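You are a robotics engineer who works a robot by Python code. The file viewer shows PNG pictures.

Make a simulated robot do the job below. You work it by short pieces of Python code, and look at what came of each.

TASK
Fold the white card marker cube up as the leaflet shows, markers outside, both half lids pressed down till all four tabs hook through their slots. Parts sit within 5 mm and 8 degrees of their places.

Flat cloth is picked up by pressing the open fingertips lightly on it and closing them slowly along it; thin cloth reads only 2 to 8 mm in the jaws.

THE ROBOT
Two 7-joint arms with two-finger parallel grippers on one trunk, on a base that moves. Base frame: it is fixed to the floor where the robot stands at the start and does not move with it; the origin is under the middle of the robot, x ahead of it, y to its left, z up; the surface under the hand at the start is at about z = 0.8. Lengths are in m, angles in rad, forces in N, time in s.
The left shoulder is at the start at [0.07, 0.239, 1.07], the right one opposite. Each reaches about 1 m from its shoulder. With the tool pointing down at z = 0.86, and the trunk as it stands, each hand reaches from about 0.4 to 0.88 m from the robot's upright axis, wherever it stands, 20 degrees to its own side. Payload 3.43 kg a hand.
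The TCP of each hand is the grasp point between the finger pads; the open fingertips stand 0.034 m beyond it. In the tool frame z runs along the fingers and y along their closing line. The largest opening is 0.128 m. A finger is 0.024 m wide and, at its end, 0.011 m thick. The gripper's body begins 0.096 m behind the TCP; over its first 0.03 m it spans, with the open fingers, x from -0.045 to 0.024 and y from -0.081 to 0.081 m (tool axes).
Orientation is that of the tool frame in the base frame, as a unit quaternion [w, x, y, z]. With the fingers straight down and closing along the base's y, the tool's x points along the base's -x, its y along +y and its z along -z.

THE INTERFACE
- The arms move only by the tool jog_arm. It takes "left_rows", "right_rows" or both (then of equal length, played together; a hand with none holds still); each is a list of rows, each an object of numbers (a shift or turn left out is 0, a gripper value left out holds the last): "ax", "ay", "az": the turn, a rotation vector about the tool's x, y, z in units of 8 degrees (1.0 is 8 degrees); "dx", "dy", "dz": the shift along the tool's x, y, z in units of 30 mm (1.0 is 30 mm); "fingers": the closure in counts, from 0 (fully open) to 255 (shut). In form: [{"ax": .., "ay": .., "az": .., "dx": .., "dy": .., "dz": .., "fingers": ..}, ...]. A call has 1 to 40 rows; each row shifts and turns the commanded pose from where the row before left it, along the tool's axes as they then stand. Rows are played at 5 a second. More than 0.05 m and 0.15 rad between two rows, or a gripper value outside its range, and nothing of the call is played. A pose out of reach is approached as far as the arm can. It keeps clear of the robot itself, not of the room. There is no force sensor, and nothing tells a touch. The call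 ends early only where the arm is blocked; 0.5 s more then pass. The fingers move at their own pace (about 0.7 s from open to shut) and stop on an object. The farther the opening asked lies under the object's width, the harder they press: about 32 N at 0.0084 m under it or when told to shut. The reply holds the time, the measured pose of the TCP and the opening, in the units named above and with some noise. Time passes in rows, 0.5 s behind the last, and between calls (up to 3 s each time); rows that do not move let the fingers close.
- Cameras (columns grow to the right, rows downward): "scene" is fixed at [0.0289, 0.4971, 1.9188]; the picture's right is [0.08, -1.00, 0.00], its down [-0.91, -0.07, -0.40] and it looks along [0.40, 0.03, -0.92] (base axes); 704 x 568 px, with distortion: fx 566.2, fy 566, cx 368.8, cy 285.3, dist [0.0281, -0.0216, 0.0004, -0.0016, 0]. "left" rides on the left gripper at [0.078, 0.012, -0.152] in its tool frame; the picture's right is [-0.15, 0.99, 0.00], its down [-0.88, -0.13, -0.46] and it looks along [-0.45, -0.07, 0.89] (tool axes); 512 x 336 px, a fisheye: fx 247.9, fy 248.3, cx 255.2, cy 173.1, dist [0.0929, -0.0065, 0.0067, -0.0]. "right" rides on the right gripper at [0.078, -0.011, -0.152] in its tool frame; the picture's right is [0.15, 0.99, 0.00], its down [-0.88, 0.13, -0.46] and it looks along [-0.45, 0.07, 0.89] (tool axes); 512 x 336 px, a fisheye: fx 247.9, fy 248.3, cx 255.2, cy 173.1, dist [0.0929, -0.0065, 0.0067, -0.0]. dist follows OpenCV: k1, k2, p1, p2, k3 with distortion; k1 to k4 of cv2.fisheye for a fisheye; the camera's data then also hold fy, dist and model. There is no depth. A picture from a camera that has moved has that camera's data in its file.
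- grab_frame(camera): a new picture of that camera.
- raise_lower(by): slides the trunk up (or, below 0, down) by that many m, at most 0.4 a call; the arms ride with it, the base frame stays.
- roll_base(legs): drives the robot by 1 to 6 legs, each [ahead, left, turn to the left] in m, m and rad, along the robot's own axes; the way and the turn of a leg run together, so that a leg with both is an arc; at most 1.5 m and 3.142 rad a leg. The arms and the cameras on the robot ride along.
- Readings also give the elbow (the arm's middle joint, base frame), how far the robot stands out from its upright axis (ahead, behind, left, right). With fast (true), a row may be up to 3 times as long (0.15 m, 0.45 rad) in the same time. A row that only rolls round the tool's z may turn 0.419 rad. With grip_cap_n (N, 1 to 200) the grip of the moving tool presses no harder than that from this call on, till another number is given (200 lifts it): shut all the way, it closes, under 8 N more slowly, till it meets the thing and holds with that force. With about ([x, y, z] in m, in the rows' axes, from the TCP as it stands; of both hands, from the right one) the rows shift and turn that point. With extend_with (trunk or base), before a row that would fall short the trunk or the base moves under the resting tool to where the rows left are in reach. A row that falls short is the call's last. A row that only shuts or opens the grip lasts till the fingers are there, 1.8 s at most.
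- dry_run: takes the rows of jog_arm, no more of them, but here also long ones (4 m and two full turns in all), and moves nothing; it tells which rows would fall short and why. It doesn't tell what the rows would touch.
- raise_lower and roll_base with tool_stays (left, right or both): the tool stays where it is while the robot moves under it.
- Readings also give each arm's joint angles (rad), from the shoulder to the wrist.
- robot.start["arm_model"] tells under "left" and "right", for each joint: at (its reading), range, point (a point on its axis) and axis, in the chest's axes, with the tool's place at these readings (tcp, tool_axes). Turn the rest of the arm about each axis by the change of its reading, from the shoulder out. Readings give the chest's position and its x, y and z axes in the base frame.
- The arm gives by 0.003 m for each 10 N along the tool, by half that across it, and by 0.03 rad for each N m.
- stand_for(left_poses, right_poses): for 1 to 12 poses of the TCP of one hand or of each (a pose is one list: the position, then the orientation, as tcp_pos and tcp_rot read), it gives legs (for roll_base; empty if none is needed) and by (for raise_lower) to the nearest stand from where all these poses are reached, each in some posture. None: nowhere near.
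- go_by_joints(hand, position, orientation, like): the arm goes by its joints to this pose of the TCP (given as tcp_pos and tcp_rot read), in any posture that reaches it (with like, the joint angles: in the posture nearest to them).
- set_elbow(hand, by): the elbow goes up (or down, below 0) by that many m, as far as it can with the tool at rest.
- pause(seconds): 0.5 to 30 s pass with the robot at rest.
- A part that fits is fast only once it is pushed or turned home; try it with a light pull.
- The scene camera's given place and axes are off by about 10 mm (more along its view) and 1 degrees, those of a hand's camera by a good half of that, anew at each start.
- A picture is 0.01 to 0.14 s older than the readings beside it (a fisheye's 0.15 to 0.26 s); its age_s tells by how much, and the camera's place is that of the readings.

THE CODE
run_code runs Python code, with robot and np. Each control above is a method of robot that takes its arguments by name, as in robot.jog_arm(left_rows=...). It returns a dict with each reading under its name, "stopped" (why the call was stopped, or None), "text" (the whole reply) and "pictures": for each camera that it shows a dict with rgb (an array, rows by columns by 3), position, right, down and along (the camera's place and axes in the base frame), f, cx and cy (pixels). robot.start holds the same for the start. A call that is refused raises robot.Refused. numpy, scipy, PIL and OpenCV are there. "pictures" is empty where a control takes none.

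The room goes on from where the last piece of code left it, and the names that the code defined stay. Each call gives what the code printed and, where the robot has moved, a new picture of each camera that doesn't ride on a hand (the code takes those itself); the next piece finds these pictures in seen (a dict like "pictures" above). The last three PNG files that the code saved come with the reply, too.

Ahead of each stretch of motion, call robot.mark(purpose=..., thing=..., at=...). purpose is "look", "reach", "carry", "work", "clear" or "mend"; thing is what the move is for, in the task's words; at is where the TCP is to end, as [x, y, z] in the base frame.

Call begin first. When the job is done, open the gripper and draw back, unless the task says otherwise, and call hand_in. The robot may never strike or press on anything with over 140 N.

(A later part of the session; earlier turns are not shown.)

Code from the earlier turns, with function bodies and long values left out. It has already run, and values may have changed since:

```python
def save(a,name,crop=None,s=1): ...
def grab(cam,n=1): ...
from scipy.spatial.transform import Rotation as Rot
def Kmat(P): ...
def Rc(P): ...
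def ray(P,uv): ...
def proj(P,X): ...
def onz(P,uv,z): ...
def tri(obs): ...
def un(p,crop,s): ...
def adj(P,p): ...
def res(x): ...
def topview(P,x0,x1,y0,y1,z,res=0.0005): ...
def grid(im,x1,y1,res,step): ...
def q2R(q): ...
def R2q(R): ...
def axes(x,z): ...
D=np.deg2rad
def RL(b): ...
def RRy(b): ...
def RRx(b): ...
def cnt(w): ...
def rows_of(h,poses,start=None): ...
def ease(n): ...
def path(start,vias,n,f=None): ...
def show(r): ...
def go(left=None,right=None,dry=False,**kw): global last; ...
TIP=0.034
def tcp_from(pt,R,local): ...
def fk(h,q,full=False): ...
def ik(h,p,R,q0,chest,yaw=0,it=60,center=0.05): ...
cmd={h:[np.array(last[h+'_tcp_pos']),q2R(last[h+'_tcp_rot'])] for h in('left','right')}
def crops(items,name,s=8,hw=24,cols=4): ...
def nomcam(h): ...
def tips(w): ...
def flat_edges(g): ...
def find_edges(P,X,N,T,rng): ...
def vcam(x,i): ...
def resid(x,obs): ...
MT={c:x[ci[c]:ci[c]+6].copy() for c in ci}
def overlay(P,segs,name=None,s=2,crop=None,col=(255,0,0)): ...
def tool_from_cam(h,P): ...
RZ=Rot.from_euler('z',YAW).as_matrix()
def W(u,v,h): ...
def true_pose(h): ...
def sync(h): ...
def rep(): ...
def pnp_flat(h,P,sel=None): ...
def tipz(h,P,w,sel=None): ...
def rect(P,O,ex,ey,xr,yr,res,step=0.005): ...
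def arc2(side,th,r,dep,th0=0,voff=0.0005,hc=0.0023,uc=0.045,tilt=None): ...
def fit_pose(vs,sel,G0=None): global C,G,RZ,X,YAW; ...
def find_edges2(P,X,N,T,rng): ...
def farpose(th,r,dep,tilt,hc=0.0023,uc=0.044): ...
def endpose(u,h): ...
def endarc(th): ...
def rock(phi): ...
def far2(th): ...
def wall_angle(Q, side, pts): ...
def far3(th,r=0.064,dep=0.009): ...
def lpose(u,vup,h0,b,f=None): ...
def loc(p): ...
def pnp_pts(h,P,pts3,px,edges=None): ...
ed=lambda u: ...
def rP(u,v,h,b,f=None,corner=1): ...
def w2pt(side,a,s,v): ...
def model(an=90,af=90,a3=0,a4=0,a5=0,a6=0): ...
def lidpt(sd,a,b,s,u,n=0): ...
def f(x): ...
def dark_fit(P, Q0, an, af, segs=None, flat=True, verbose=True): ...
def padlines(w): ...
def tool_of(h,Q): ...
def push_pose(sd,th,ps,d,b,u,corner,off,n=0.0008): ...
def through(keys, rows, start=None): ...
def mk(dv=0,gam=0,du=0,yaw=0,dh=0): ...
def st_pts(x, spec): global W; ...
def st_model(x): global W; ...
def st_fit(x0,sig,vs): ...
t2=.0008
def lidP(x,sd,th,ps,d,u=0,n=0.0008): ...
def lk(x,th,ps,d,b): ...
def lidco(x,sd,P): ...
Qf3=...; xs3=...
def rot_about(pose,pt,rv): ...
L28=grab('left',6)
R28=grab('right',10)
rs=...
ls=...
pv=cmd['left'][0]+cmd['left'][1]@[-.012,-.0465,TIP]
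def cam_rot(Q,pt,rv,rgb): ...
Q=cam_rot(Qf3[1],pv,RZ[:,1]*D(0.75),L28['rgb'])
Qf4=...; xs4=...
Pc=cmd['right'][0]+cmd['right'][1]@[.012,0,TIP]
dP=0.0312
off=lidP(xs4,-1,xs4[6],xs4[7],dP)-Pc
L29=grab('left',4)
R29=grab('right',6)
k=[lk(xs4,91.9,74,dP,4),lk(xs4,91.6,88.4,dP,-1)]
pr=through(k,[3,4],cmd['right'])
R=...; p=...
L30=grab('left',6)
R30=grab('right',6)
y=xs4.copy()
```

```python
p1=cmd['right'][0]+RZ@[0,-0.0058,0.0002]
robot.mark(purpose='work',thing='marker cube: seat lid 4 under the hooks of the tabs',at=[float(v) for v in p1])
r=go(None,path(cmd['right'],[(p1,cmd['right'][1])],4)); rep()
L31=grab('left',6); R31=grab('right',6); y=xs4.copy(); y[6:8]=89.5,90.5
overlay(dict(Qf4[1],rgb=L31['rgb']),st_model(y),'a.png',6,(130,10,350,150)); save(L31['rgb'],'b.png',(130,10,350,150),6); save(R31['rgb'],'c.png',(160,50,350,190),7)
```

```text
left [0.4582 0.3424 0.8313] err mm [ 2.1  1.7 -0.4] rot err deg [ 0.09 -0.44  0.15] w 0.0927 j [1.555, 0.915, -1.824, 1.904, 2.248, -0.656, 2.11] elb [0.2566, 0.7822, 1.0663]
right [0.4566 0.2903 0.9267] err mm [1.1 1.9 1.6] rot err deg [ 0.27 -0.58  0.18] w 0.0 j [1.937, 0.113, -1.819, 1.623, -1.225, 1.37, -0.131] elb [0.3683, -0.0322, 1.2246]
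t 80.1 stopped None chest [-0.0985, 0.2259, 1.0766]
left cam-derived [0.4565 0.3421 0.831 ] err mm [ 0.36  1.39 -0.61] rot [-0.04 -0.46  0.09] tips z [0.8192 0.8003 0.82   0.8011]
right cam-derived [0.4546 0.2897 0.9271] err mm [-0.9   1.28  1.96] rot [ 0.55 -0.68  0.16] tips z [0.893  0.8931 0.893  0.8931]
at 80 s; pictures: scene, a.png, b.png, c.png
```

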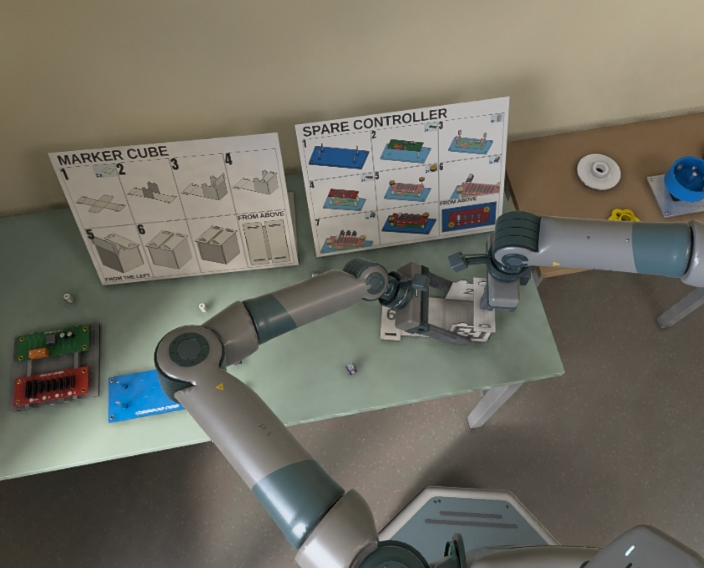

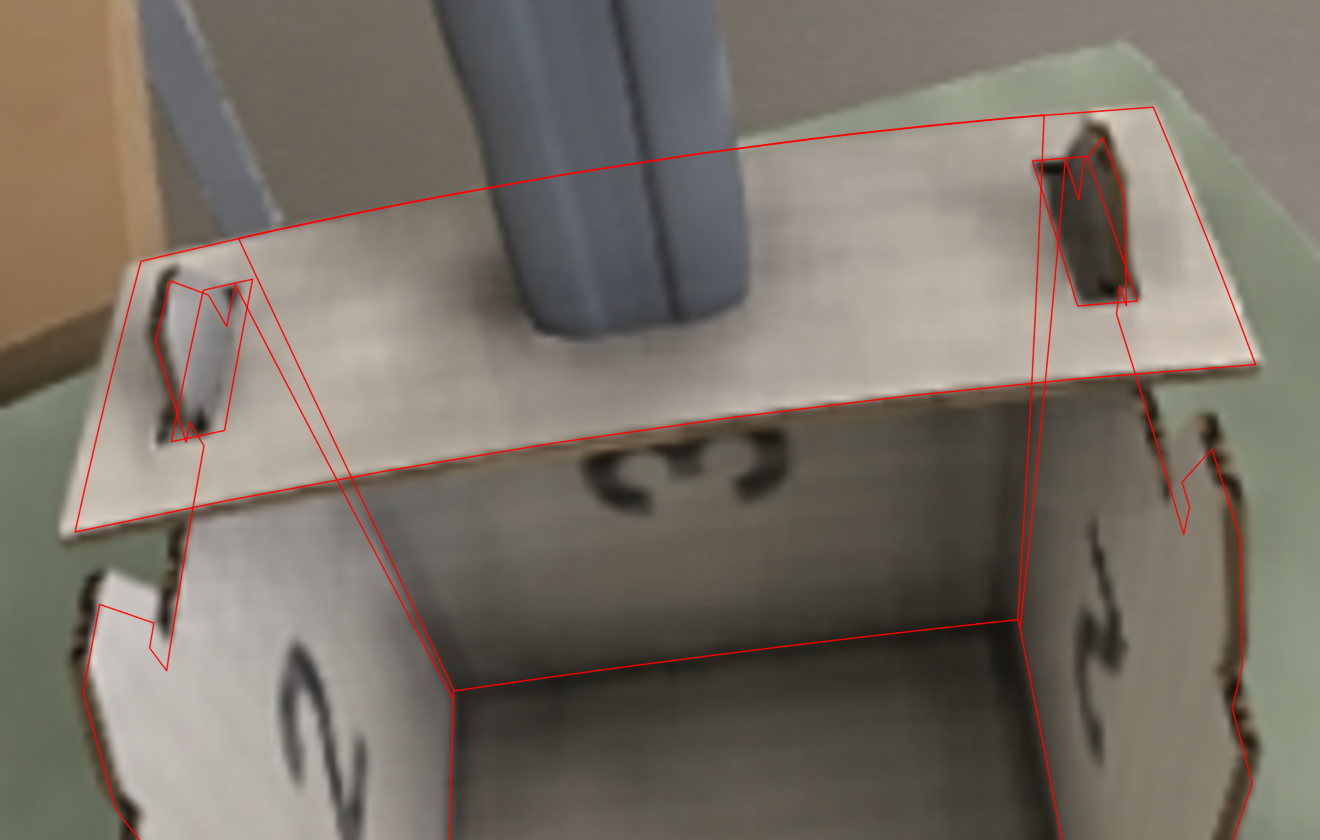

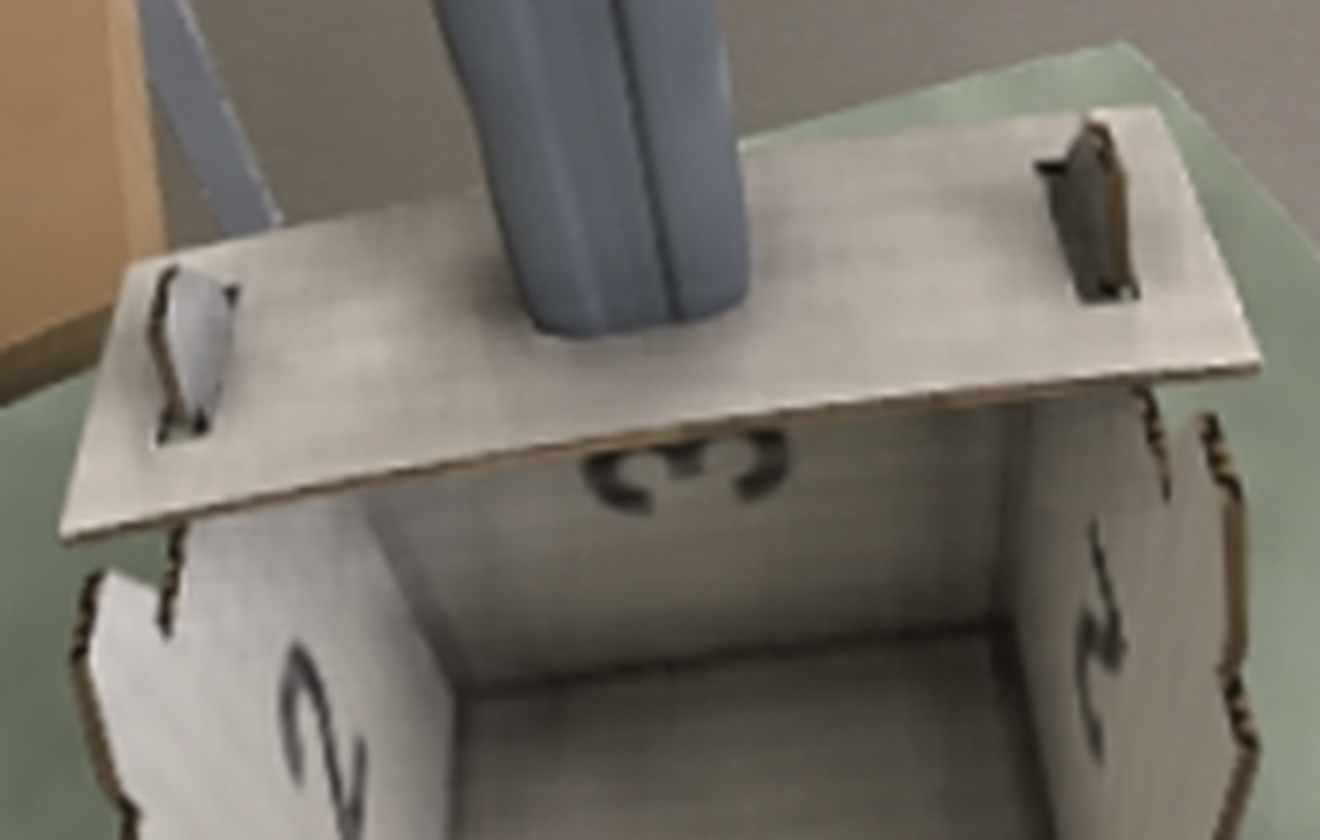

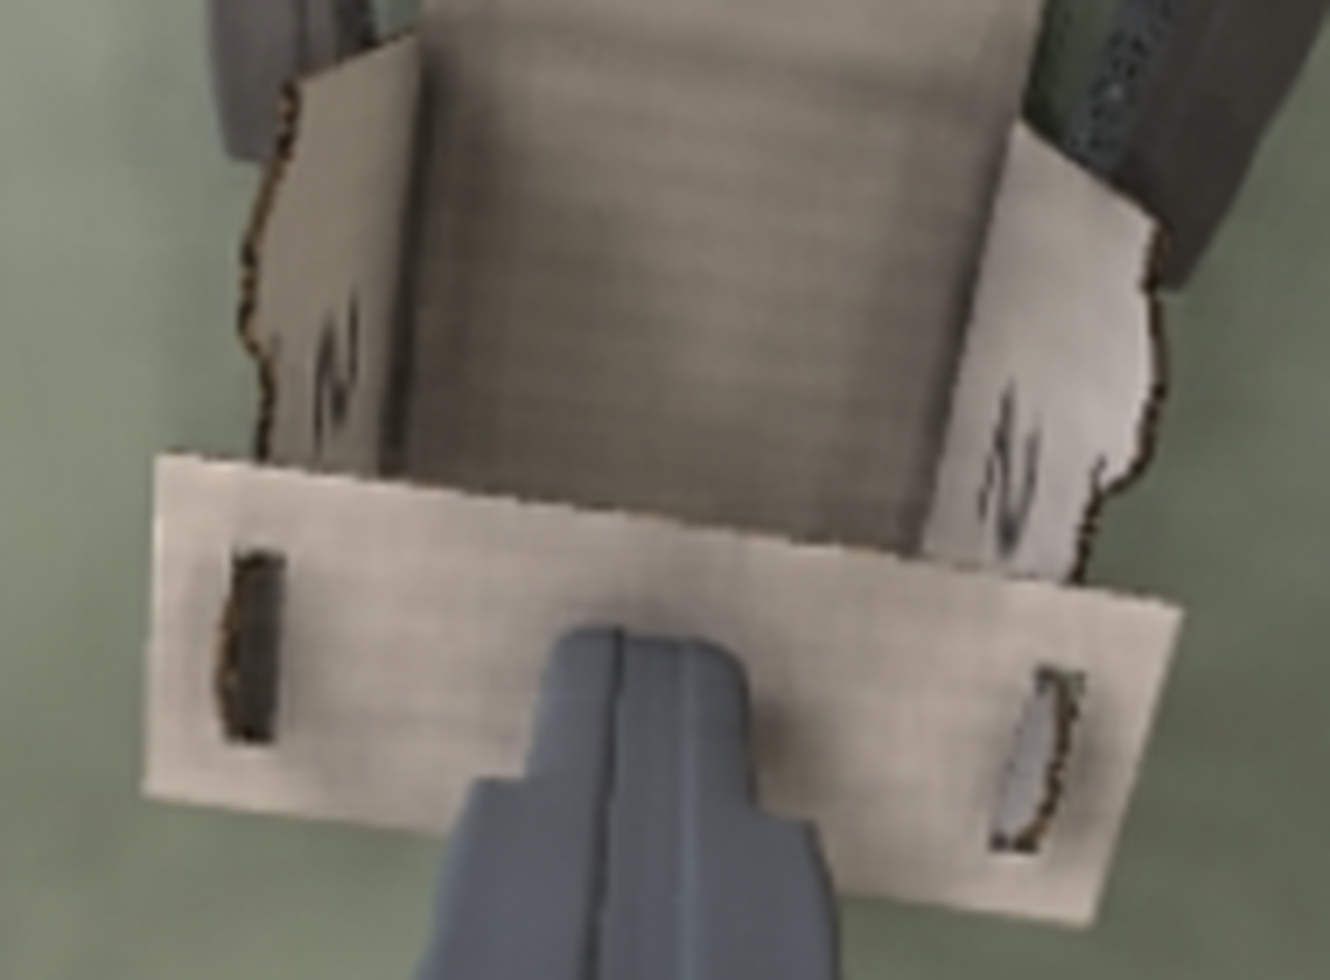

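```python
rs=[(('l',-1,.0412,-.0566,t2),(157,453)),(('l',-1,.0412,.0566,t2),(1185,607)),(('l',-1,0,-.0566,t2),(143,795)),(('l',-1,0,.0566,t2),(1093,927)),
    (('l',-1,.0314,-.0476,t2),(231,549)),(('l',-1,.0314,-.0418,t2),(287,553)),(('l',-1,.0081,-.0418,t2),(275,745)),(('l',-1,.0314,.0418,t2),(1038,668)),(('l',-1,.0314,.0476,t2),(1085,673)),(('l',-1,.0081,.0476,t2),(1037,853)),
    (('w',-1,.088,.039),(292,85)),(('w',1,.088,.039),(1163,226)),(('w',1,0,.043),(1020,120)),(('w',-1,0,.043),(418,35))]
ls=[(('l',-1,.0412,.0566,t2),(59,537)),(('l',-1,.0412,-.0566,t2),(1262,362)),(('l',-1,0,.0566,t2),(128,264)),(('l',-1,0,-.0566,t2),(1160,106)),(('l',-1,.0314,.0476,t2),(155,445)),(('l',-1,.0314,.0418,t2),(208,436)),
    (('l',-1,.0314,-.0418,t2),(1078,302)),(('l',-1,.0314,-.0476,t2),(1140,299)),(('l',-1,.0081,-.0418,t2),(1032,161)),
    (('w',1,.1005,-.025),(172,268)),(('w',-1,.1005,-.025),(1095,121)),(('w',1,.1005,.016),(97,576)),(('w',1,.1005,.025),(80,660)),(('w',-1,.1005,.016),(1210,418)),(('w',1,0.001,-.044),(455,692))]
xs5,Qf5=st_fit(y,np.array([.02,3,.002,2,3,3,10,30,10,2]),[(adj(R31,MT['right']),[a for a,b in rs],np.array([un(b,(160,50),7) for a,b in rs])),(dict(Qf4[1],rgb=L31['rgb']),[a for a,b in ls],np.array([un(b,(130,10),6) for a,b in ls]))])
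for s,v in((.0915,-.0112),(.088,-.014),(.088,-.004)): print(s,v,lidco(xs5,-1,st_pts(xs5,[('w',1,s,v)])[0])*1e3)
p,R=tool_of('right',Qf5[0]); print('P',lidco(xs5,-1,p+R@[.012,0,TIP])*1e3,'Q',lidco(xs5,-1,p+R@[-.012,0,TIP])*1e3,loc(p+R@[.012,0,TIP]),p-cmd['right'][0])
overlay(Qf5[1],st_model(xs5),'a.png',6,(130,10,350,150))
L31b=grab('left',12)
save(np.vstack([np.hstack([P['rgb'][48:120,135:180],P['rgb'][22:94,295:345]]) for P in(L30,L31b)]),'b.png',s=9)
```

```text
dv,gam,du,yaw,an,af,a3,a4,a5,a6 [ 0.0155 -1.1135  0.0006 -0.2497 89.26   90.374  91.911  87.7678  5.1645 -0.0006] cost 11.248412932830366
[[-0.0001 -0.0007  0.0006  0.0005 -0.0003 -0.0003]
 [ 0.      0.0001  0.0022  0.0001 -0.0005  0.0004]]
0.0915 -0.0112 [30.5303 44.1027  1.9767]
0.088 -0.014 [27.7108 44.1256 -1.5075]
0.088 -0.004 [37.7106 44.1256 -1.5636]
P [28.6474 -1.2388  2.3037] Q [ 4.6605 -1.0692  3.0774] [-0.0007  0.0006  0.0921] [-0.0011  0.0017  0.0011]
at 80 s; pictures: a.png, b.png
```

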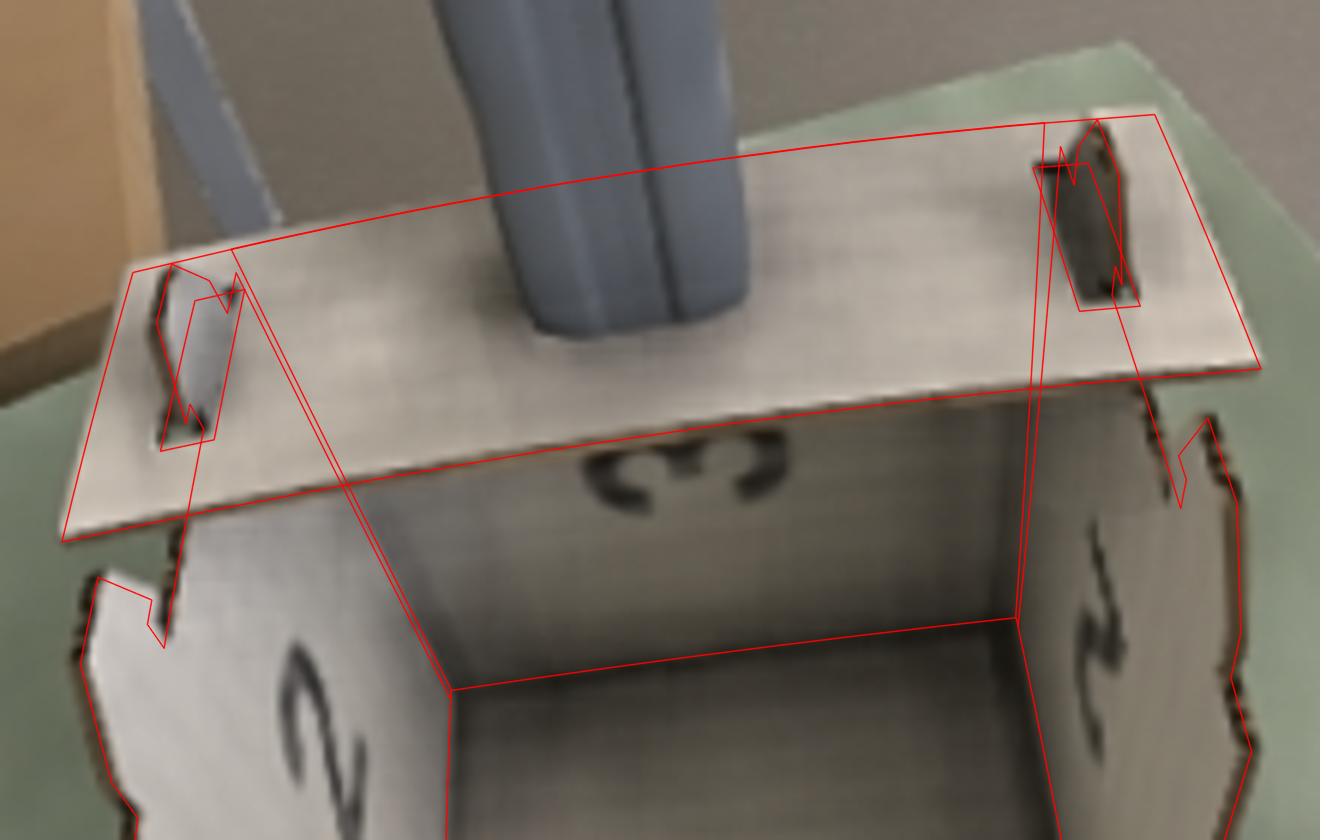

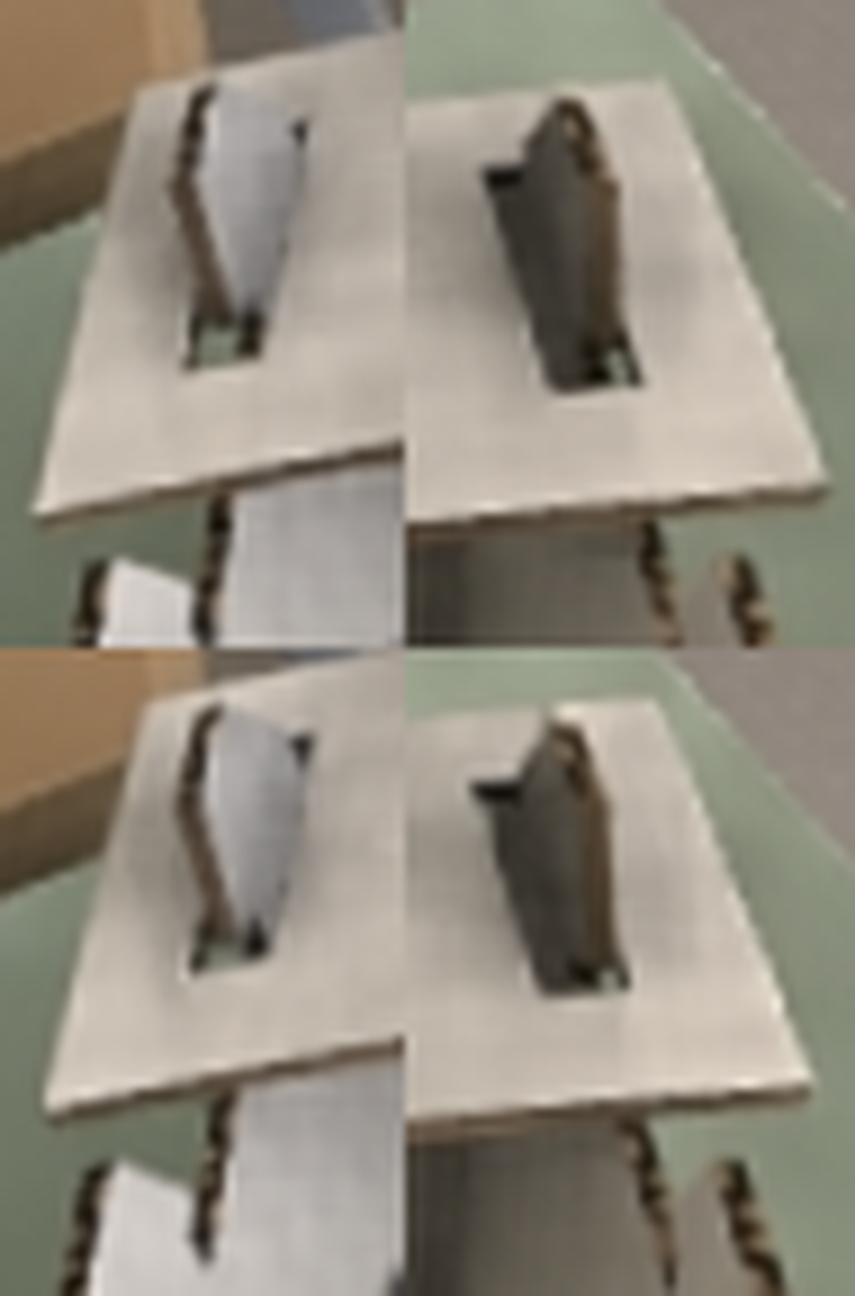

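```python
p0,R0_=cmd['right']
pr=[(p0+RZ@np.array(d),R0_,None) for d in([0,0,.0012],[0,-.0003,.0023],[0,-.0015,.0024],[0,-.0028,.0024])]
robot.mark(purpose='work',thing='marker cube: seat lid 4 under the hooks of the tabs',at=[float(v) for v in pr[-1][0]])
r=go(None,pr); rep()
L32=grab('left',8); R32=grab('right',8)
save(np.vstack([np.hstack([P['rgb'][45:120,135:180],P['rgb'][19:94,295:345]]) for P in(L31b,L32)]),'b.png',s=8)
overlay(dict(Qf5[1],rgb=L32['rgb']),st_model(xs5),'a.png',6,(130,10,350,150)); save(R32['rgb'],'c.png',(160,50,350,190),7)
```

```text
left [0.4582 0.3423 0.8314] err mm [ 2.1  1.6 -0.3] rot err deg [-0.02 -0.33  0.19] w 0.0927 j [1.557, 0.915, -1.824, 1.904, 2.248, -0.656, 2.11] elb [0.2566, 0.7822, 1.0663]
right [0.4566 0.2852 0.9262] err mm [ 1.1 -0.4 -1.3] rot err deg [ 0.27 -0.58  0.18] w 0.0 j [1.939, 0.122, -1.819, 1.63, -1.225, 1.372, -0.133] elb [0.3735, -0.0351, 1.2247]
t 81.2 stopped None chest [-0.0984, 0.2257, 1.0766]
left cam-derived [0.4564 0.342  0.8311] err mm [ 0.34  1.32 -0.53] rot [-0.03 -0.45  0.1 ] tips z [0.8193 0.8003 0.8201 0.8012]
right cam-derived [0.4535 0.2866 0.9281] err mm [-2.01  1.03  0.61] rot [ 0.5  -0.55  0.14] tips z [0.894  0.8942 0.894  0.8942]
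at 81 s; pictures: scene, b.png, a.png, c.png
```

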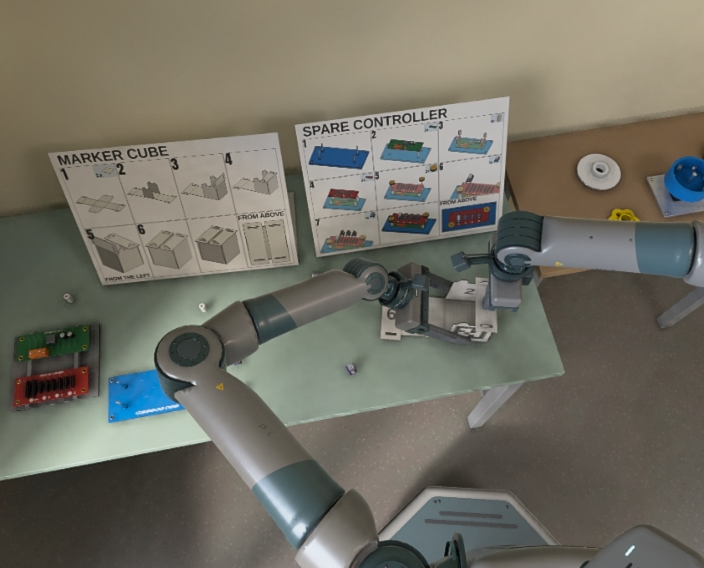

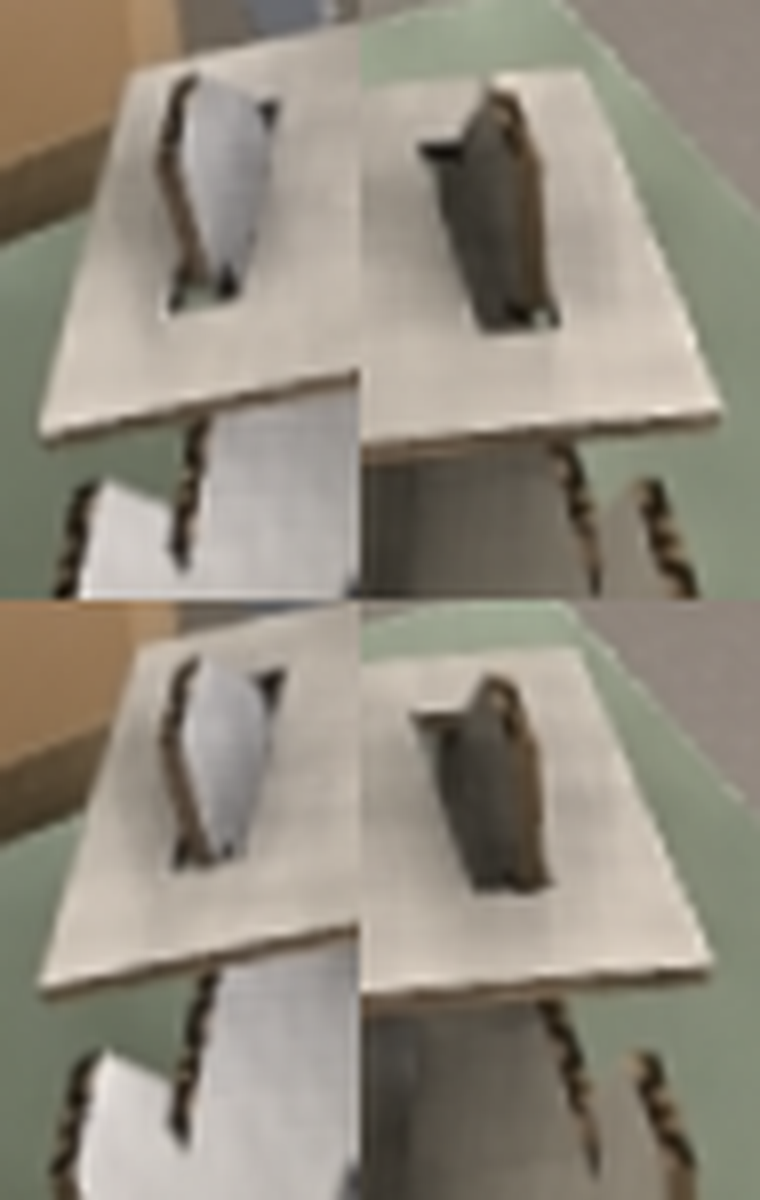

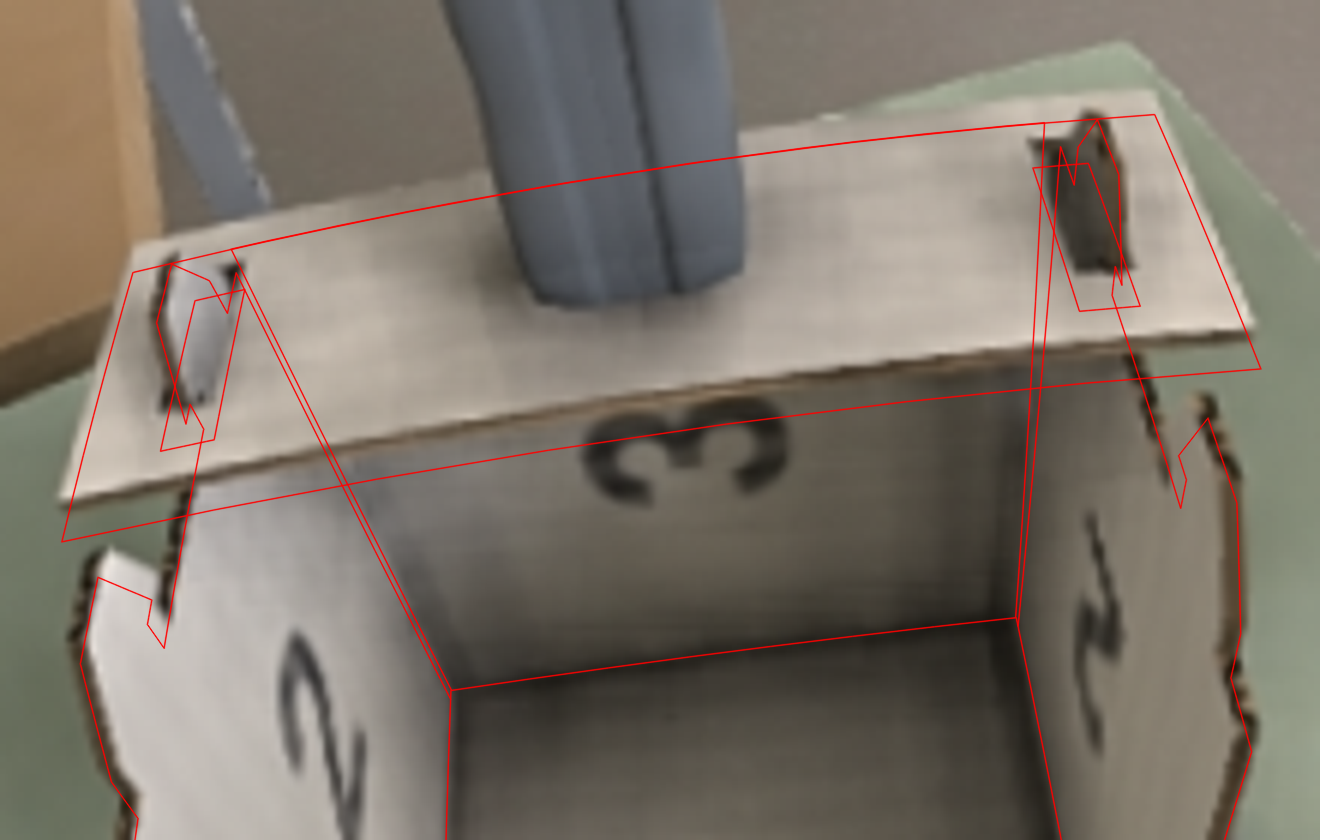

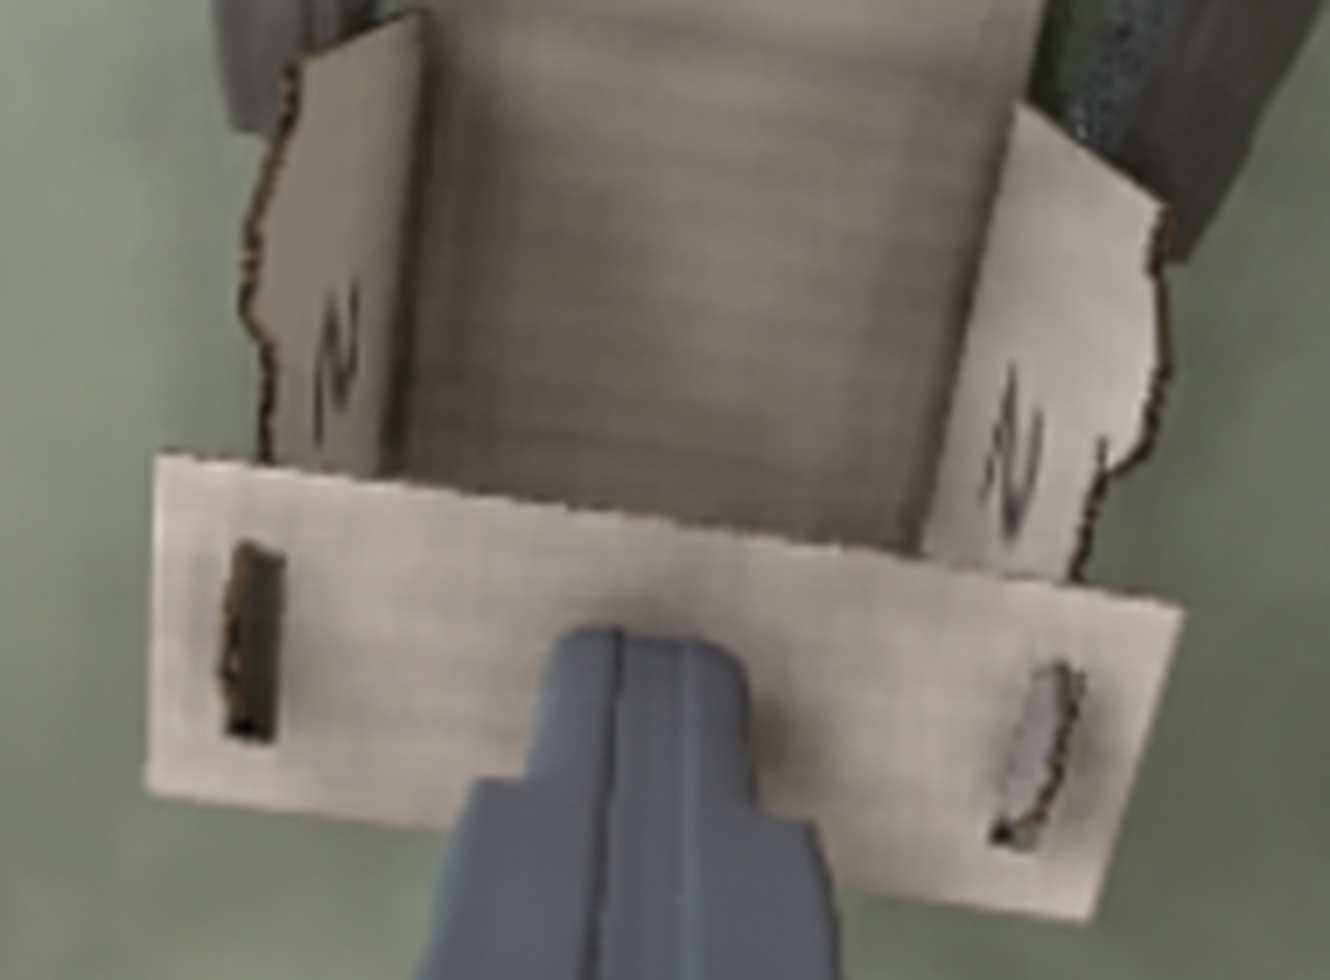

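```python
p0,R0_=cmd['right']
bx=lambda u,v,h: mk(xs5[0],0,xs5[2],xs5[3])(u,v,h)
RZb=RZ@Rot.from_euler('z',D(xs5[3])).as_matrix()
Rh=RZb@RRy(50); ph=tcp_from(bx(0,-0.028,0.110),Rh,[-.012,0,TIP])
m1=(p0+[0,-0.0005,.005],R0_); Rm=RZb@RRy(14); m2=(tcp_from(bx(0,-0.038,0.110),Rm,[-.012,0,TIP]),Rm)
pr=through([m1,m2,(ph,Rh)],[2,3,6],cmd['right'])
pr=[(p,R,255 if i<5 else cnt(0.100)) for i,(p,R,_) in enumerate(pr)]
r=go(None,pr,dry=True)
if 'short' not in r['text']:
    robot.mark(purpose='reach',thing='marker cube: let go of lid 4 and take the box by its hooked tabs',at=[float(v) for v in ph])
    r=go(None,pr,grip_cap_n=200); rep()
    L33=grab('left',8); R33=grab('right',8)
    save(np.vstack([np.hstack([P['rgb'][45:120,135:180],P['rgb'][19:94,295:345]]) for P in(L32,L33)]),'b.png',s=8)
    save(L33['rgb'],'a.png',(110,0,390,240),4.5); save(R33['rgb'],'c.png',(150,60,370,210),6)
```

```text
every row is in reach
left [0.4582 0.3422 0.8313] err mm [ 2.1  1.5 -0.4] rot err deg [ 0.09 -0.44  0.15] w 0.0928 j [1.557, 0.916, -1.824, 1.906, 2.248, -0.658, 2.11] elb [0.2541, 0.7835, 1.0643]
right [0.4566 0.2695 0.9381] err mm [ 1.  -0.8 -2.9] rot err deg [ 0.04 -0.43  0.15] w 0.1 j [1.609, 0.602, -1.573, 1.939, -1.295, 0.73, -0.33] elb [0.3374, -0.2335, 1.0878]
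t 83.9 stopped None chest [-0.0992, 0.2265, 1.0756]
left cam-derived [0.4564 0.3419 0.831 ] err mm [ 0.35  1.22 -0.62] rot [-0.03 -0.48  0.12] tips z [0.8192 0.8003 0.8199 0.801 ]
right cam-derived [0.4556 0.2702 0.9412] err mm [ 0.   -0.09  0.19] rot [ 0.24 -0.52  0.14] tips z [0.9283 0.9098 0.9292 0.9107]
at 84 s; pictures: scene, b.png, a.png, c.png
```

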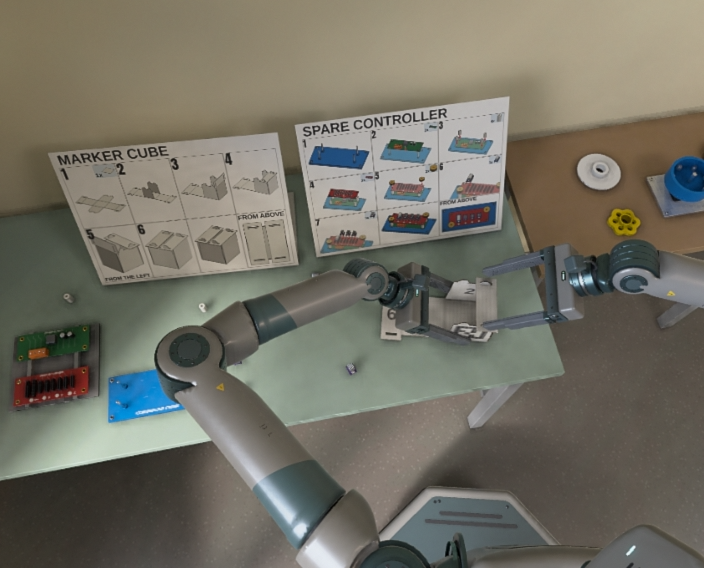

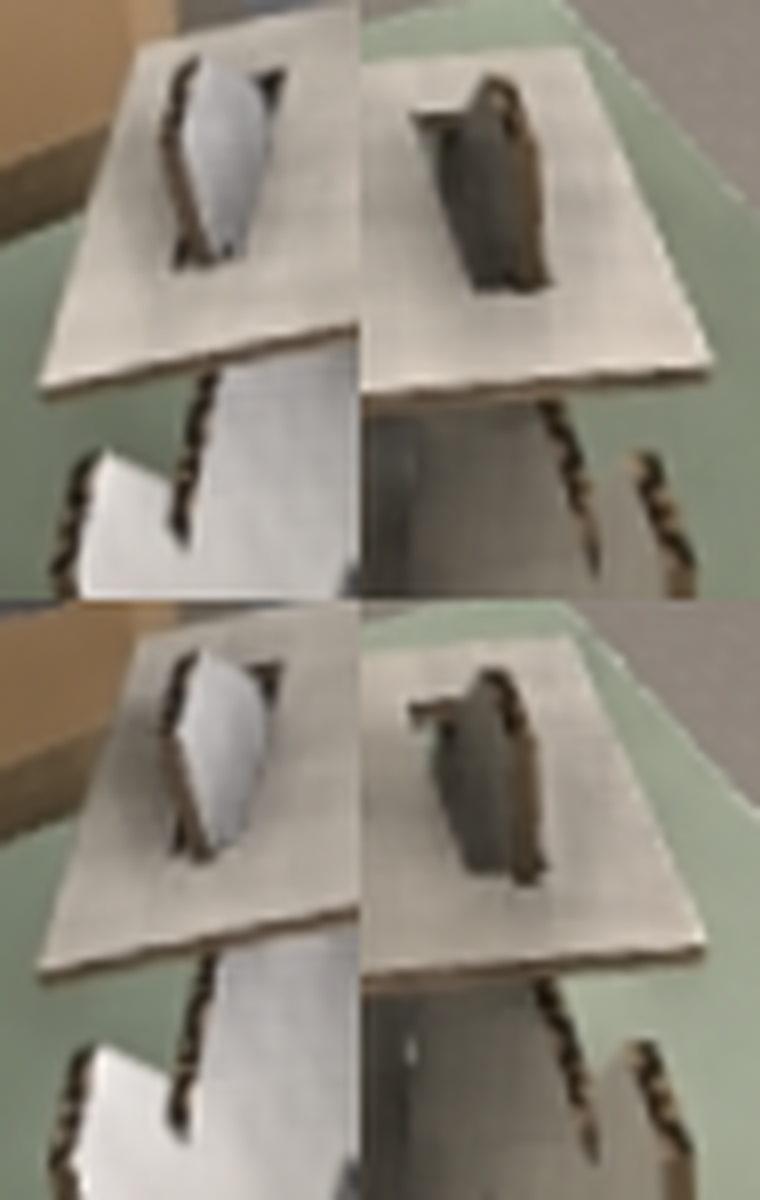

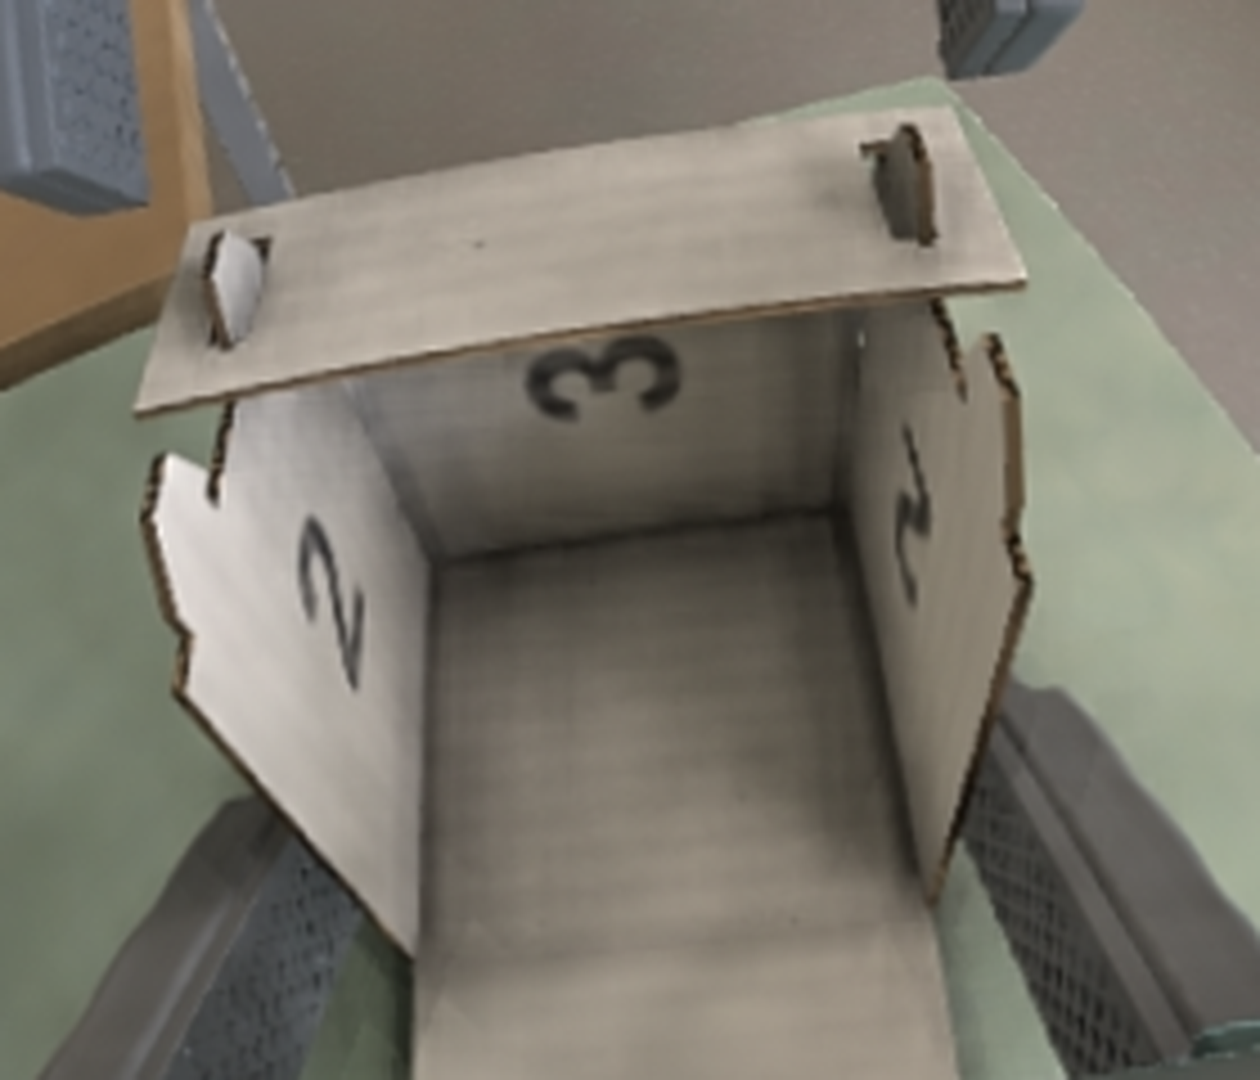

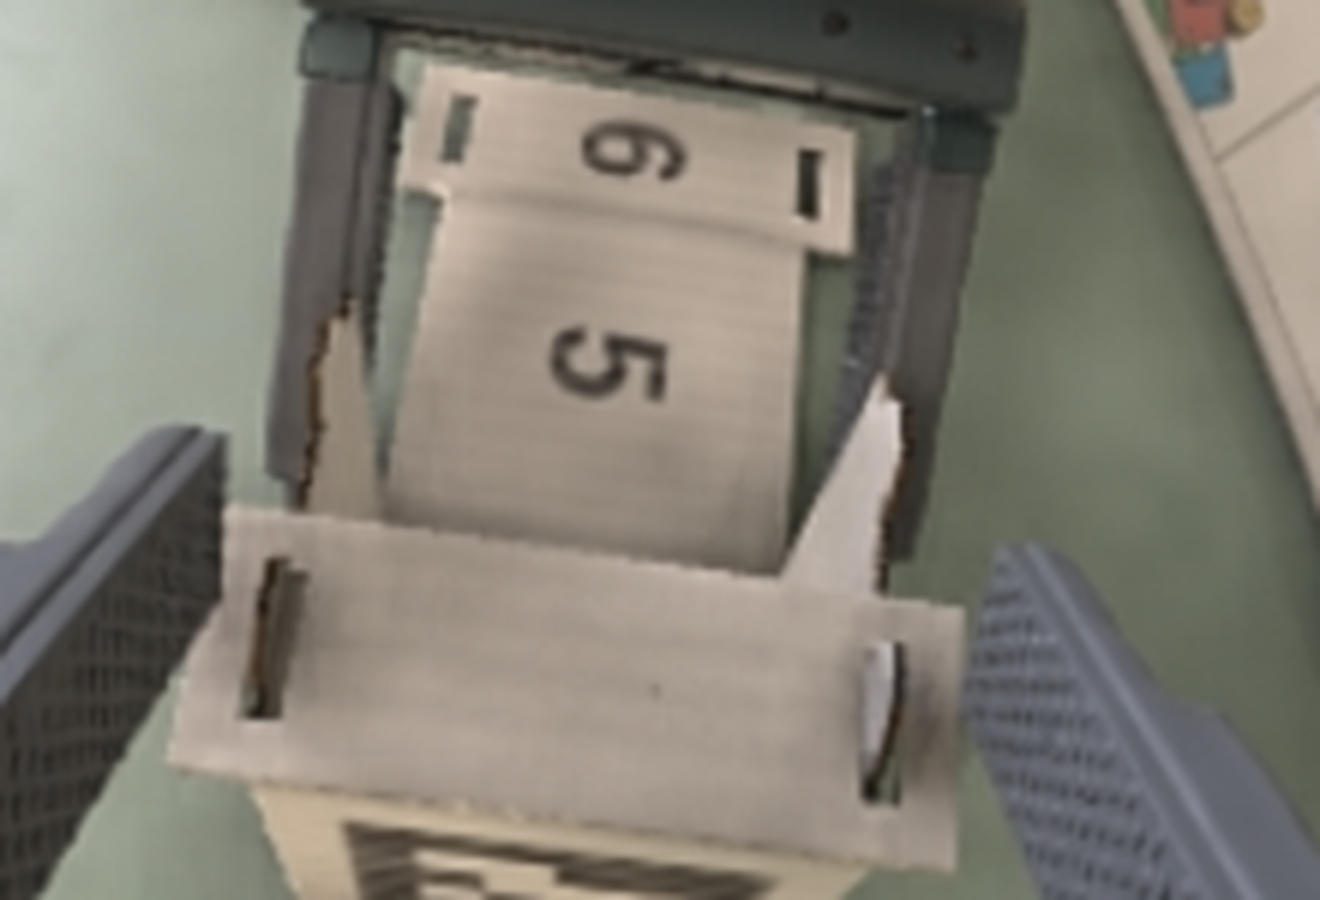

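```python
rs=[(('l',-1,.0412,-.0566,t2),(224,505)),(('l',-1,.0412,.0566,t2),(964,608)),(('l',-1,0,-.0566,0),(168,766)),(('l',-1,0,.0566,0),(955,871)),
    (('l',1,.0412,-.0566,-t2),(428,65)),(('l',1,.0412,.0566,-t2),(857,131)),(('l',1,0,-.0566,-t2),(397,188)),(('l',1,0,.0566,-t2),(853,256)),
    (('w',-1,.088,.039),(350,300)),(('w',1,.088,.039),(886,373)),(('l',-1,.0081,-.0476,t2),(239,718)),(('l',-1,.0081,-.0418,t2),(281,720)),(('l',-1,.0081,.0418,t2),(863,803)),(('l',-1,.0081,.0476,t2),(900,806))]
ls=[(('l',-1,.0412,.0566,t2),(135,413)),(('l',-1,.0412,-.0566,t2),(1027,280)),(('l',-1,0,.0566,t2),(190,223)),(('l',-1,0,-.0566,t2),(952,106)),(('w',1,.088,.039),(179,692)),(('w',-1,.088,.039),(1027,582)),
    (('w',1,0,.043),(414,958)),(('w',-1,0,.043),(933,903)),(('w',1,.1005,.016),(161,458)),(('w',1,.1005,.025),(147,517)),(('w',-1,.1005,.016),(993,338)),(('w',1,.1005,-.025),(220,234)),(('w',-1,.1005,-.025),(907,126))]
y=xs5.copy(); y[8]=-2
xs6,Qf6=st_fit(y,np.array([.02,3,.002,2,3,3,10,30,10,2]),[(adj(R33,MT['right']),[a for a,b in rs],np.array([un(b,(150,60),6) for a,b in rs])),(dict(Qf5[1],rgb=L33['rgb']),[a for a,b in ls],np.array([un(b,(110,0),4.5) for a,b in ls]))])
p,R=tool_of('right',Qf6[0]); print('off',p-cmd['right'][0],np.rad2deg(Rot.from_matrix(R@cmd['right'][1].T).as_rotvec()))
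for a in p+tips(.1)@R.T: print(lidco(xs6,-1,a)*1e3)
print(lidco(xs6,-1,st_pts(xs6,[('w',1,.0915,-.0112)])[0])*1e3)
overlay(Qf6[0],st_model(xs6),'c.png',6,(150,60,370,210))
```

```text
dv,gam,du,yaw,an,af,a3,a4,a5,a6 [ 0.015  -1.6278  0.0007 -0.1185 89.2478 90.188  90.288  88.3435  1.633   0.0837] cost 14.718924824963848
[[-0.0004  0.0028  0.002  -0.0008 -0.0006  0.0006]
 [ 0.      0.0013  0.0006  0.      0.0002 -0.0007]]
off [ 0.0001 -0.002  -0.0028] [ 0.1919 -0.4756  0.1174]
[ 34.5666 -49.994   35.2505]
[ 18.2614 -49.8461  17.6403]
[34.5841 50.0027 36.0742]
[18.2789 50.1506 18.464 ]
[33.0914 44.3997  1.3107]
at 84 s; pictures: c.png
```

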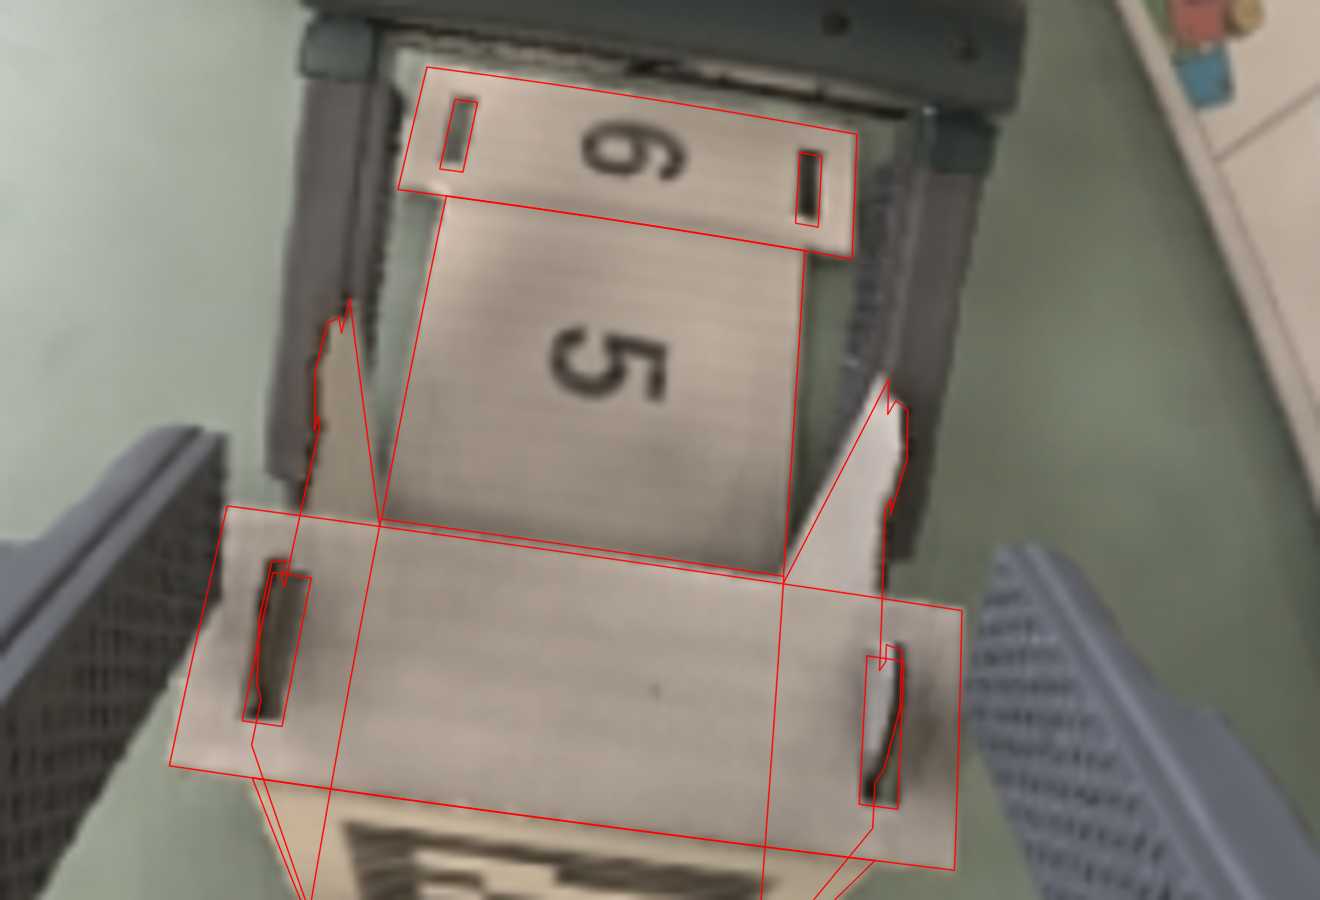

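```python
Qloc=[-.012,0,TIP]; q0=cmd['right'][0]+cmd['right'][1]@Qloc
Rh=Rot.from_rotvec(RZ[:,1]*D(0.45)).as_matrix()@cmd['right'][1]
def rq(d,f=None): return tcp_from(q0+RZ@np.array(d),Rh,Qloc),Rh,f
WR=cnt(0.0914)
pr=[rq([0,0,-.004]),rq([0,0,-.009]),rq([0,0,-.012],WR),rq([0,0,-.014],WR),rq([0,0,-.016],WR),rq([0,0.0005,-.0185],WR),rq([0,0.001,-.0203],WR)]
robot.mark(purpose='reach',thing='marker cube: hold the box by the hooked tabs and lid 4',at=[float(v) for v in pr[-1][0]])
r=go(None,pr); rep()
L34=grab('left',6); R34=grab('right',6)
overlay(dict(Qf6[1],rgb=L34['rgb']),st_model(xs6),'a.png',4.5,(110,0,390,240)); save(R34['rgb'],'c.png',(150,60,370,210),6)
```

```text
left [0.4581 0.3415 0.8313] err mm [ 2.   0.8 -0.4] rot err deg [ 0.05 -0.48  0.08] w 0.0928 j [1.557, 0.916, -1.824, 1.904, 2.248, -0.658, 2.11] elb [0.2541, 0.7835, 1.0643]
right [0.4565 0.2691 0.9266] err mm [ 0.7 -2.2  5.9] rot err deg [0.78 0.35 0.18] w 0.0913 j [1.581, 0.604, -1.583, 1.925, -1.272, 0.714, -0.367] elb [0.3354, -0.2329, 1.0809]
t 85.9 stopped None chest [-0.1011, 0.2244, 1.0756]
left cam-derived [0.4566 0.3417 0.8315] err mm [ 0.53  1.02 -0.18] rot [ 0.01 -0.41  0.09] tips z [0.8196 0.8006 0.8204 0.8015]
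right cam-derived [0.454  0.2695 0.9286] err mm [-1.82 -1.83  7.89] rot [1.06 0.42 0.29] tips z [0.9173 0.8986 0.9159 0.8972]
at 86 s; pictures: scene, a.png, c.png
```

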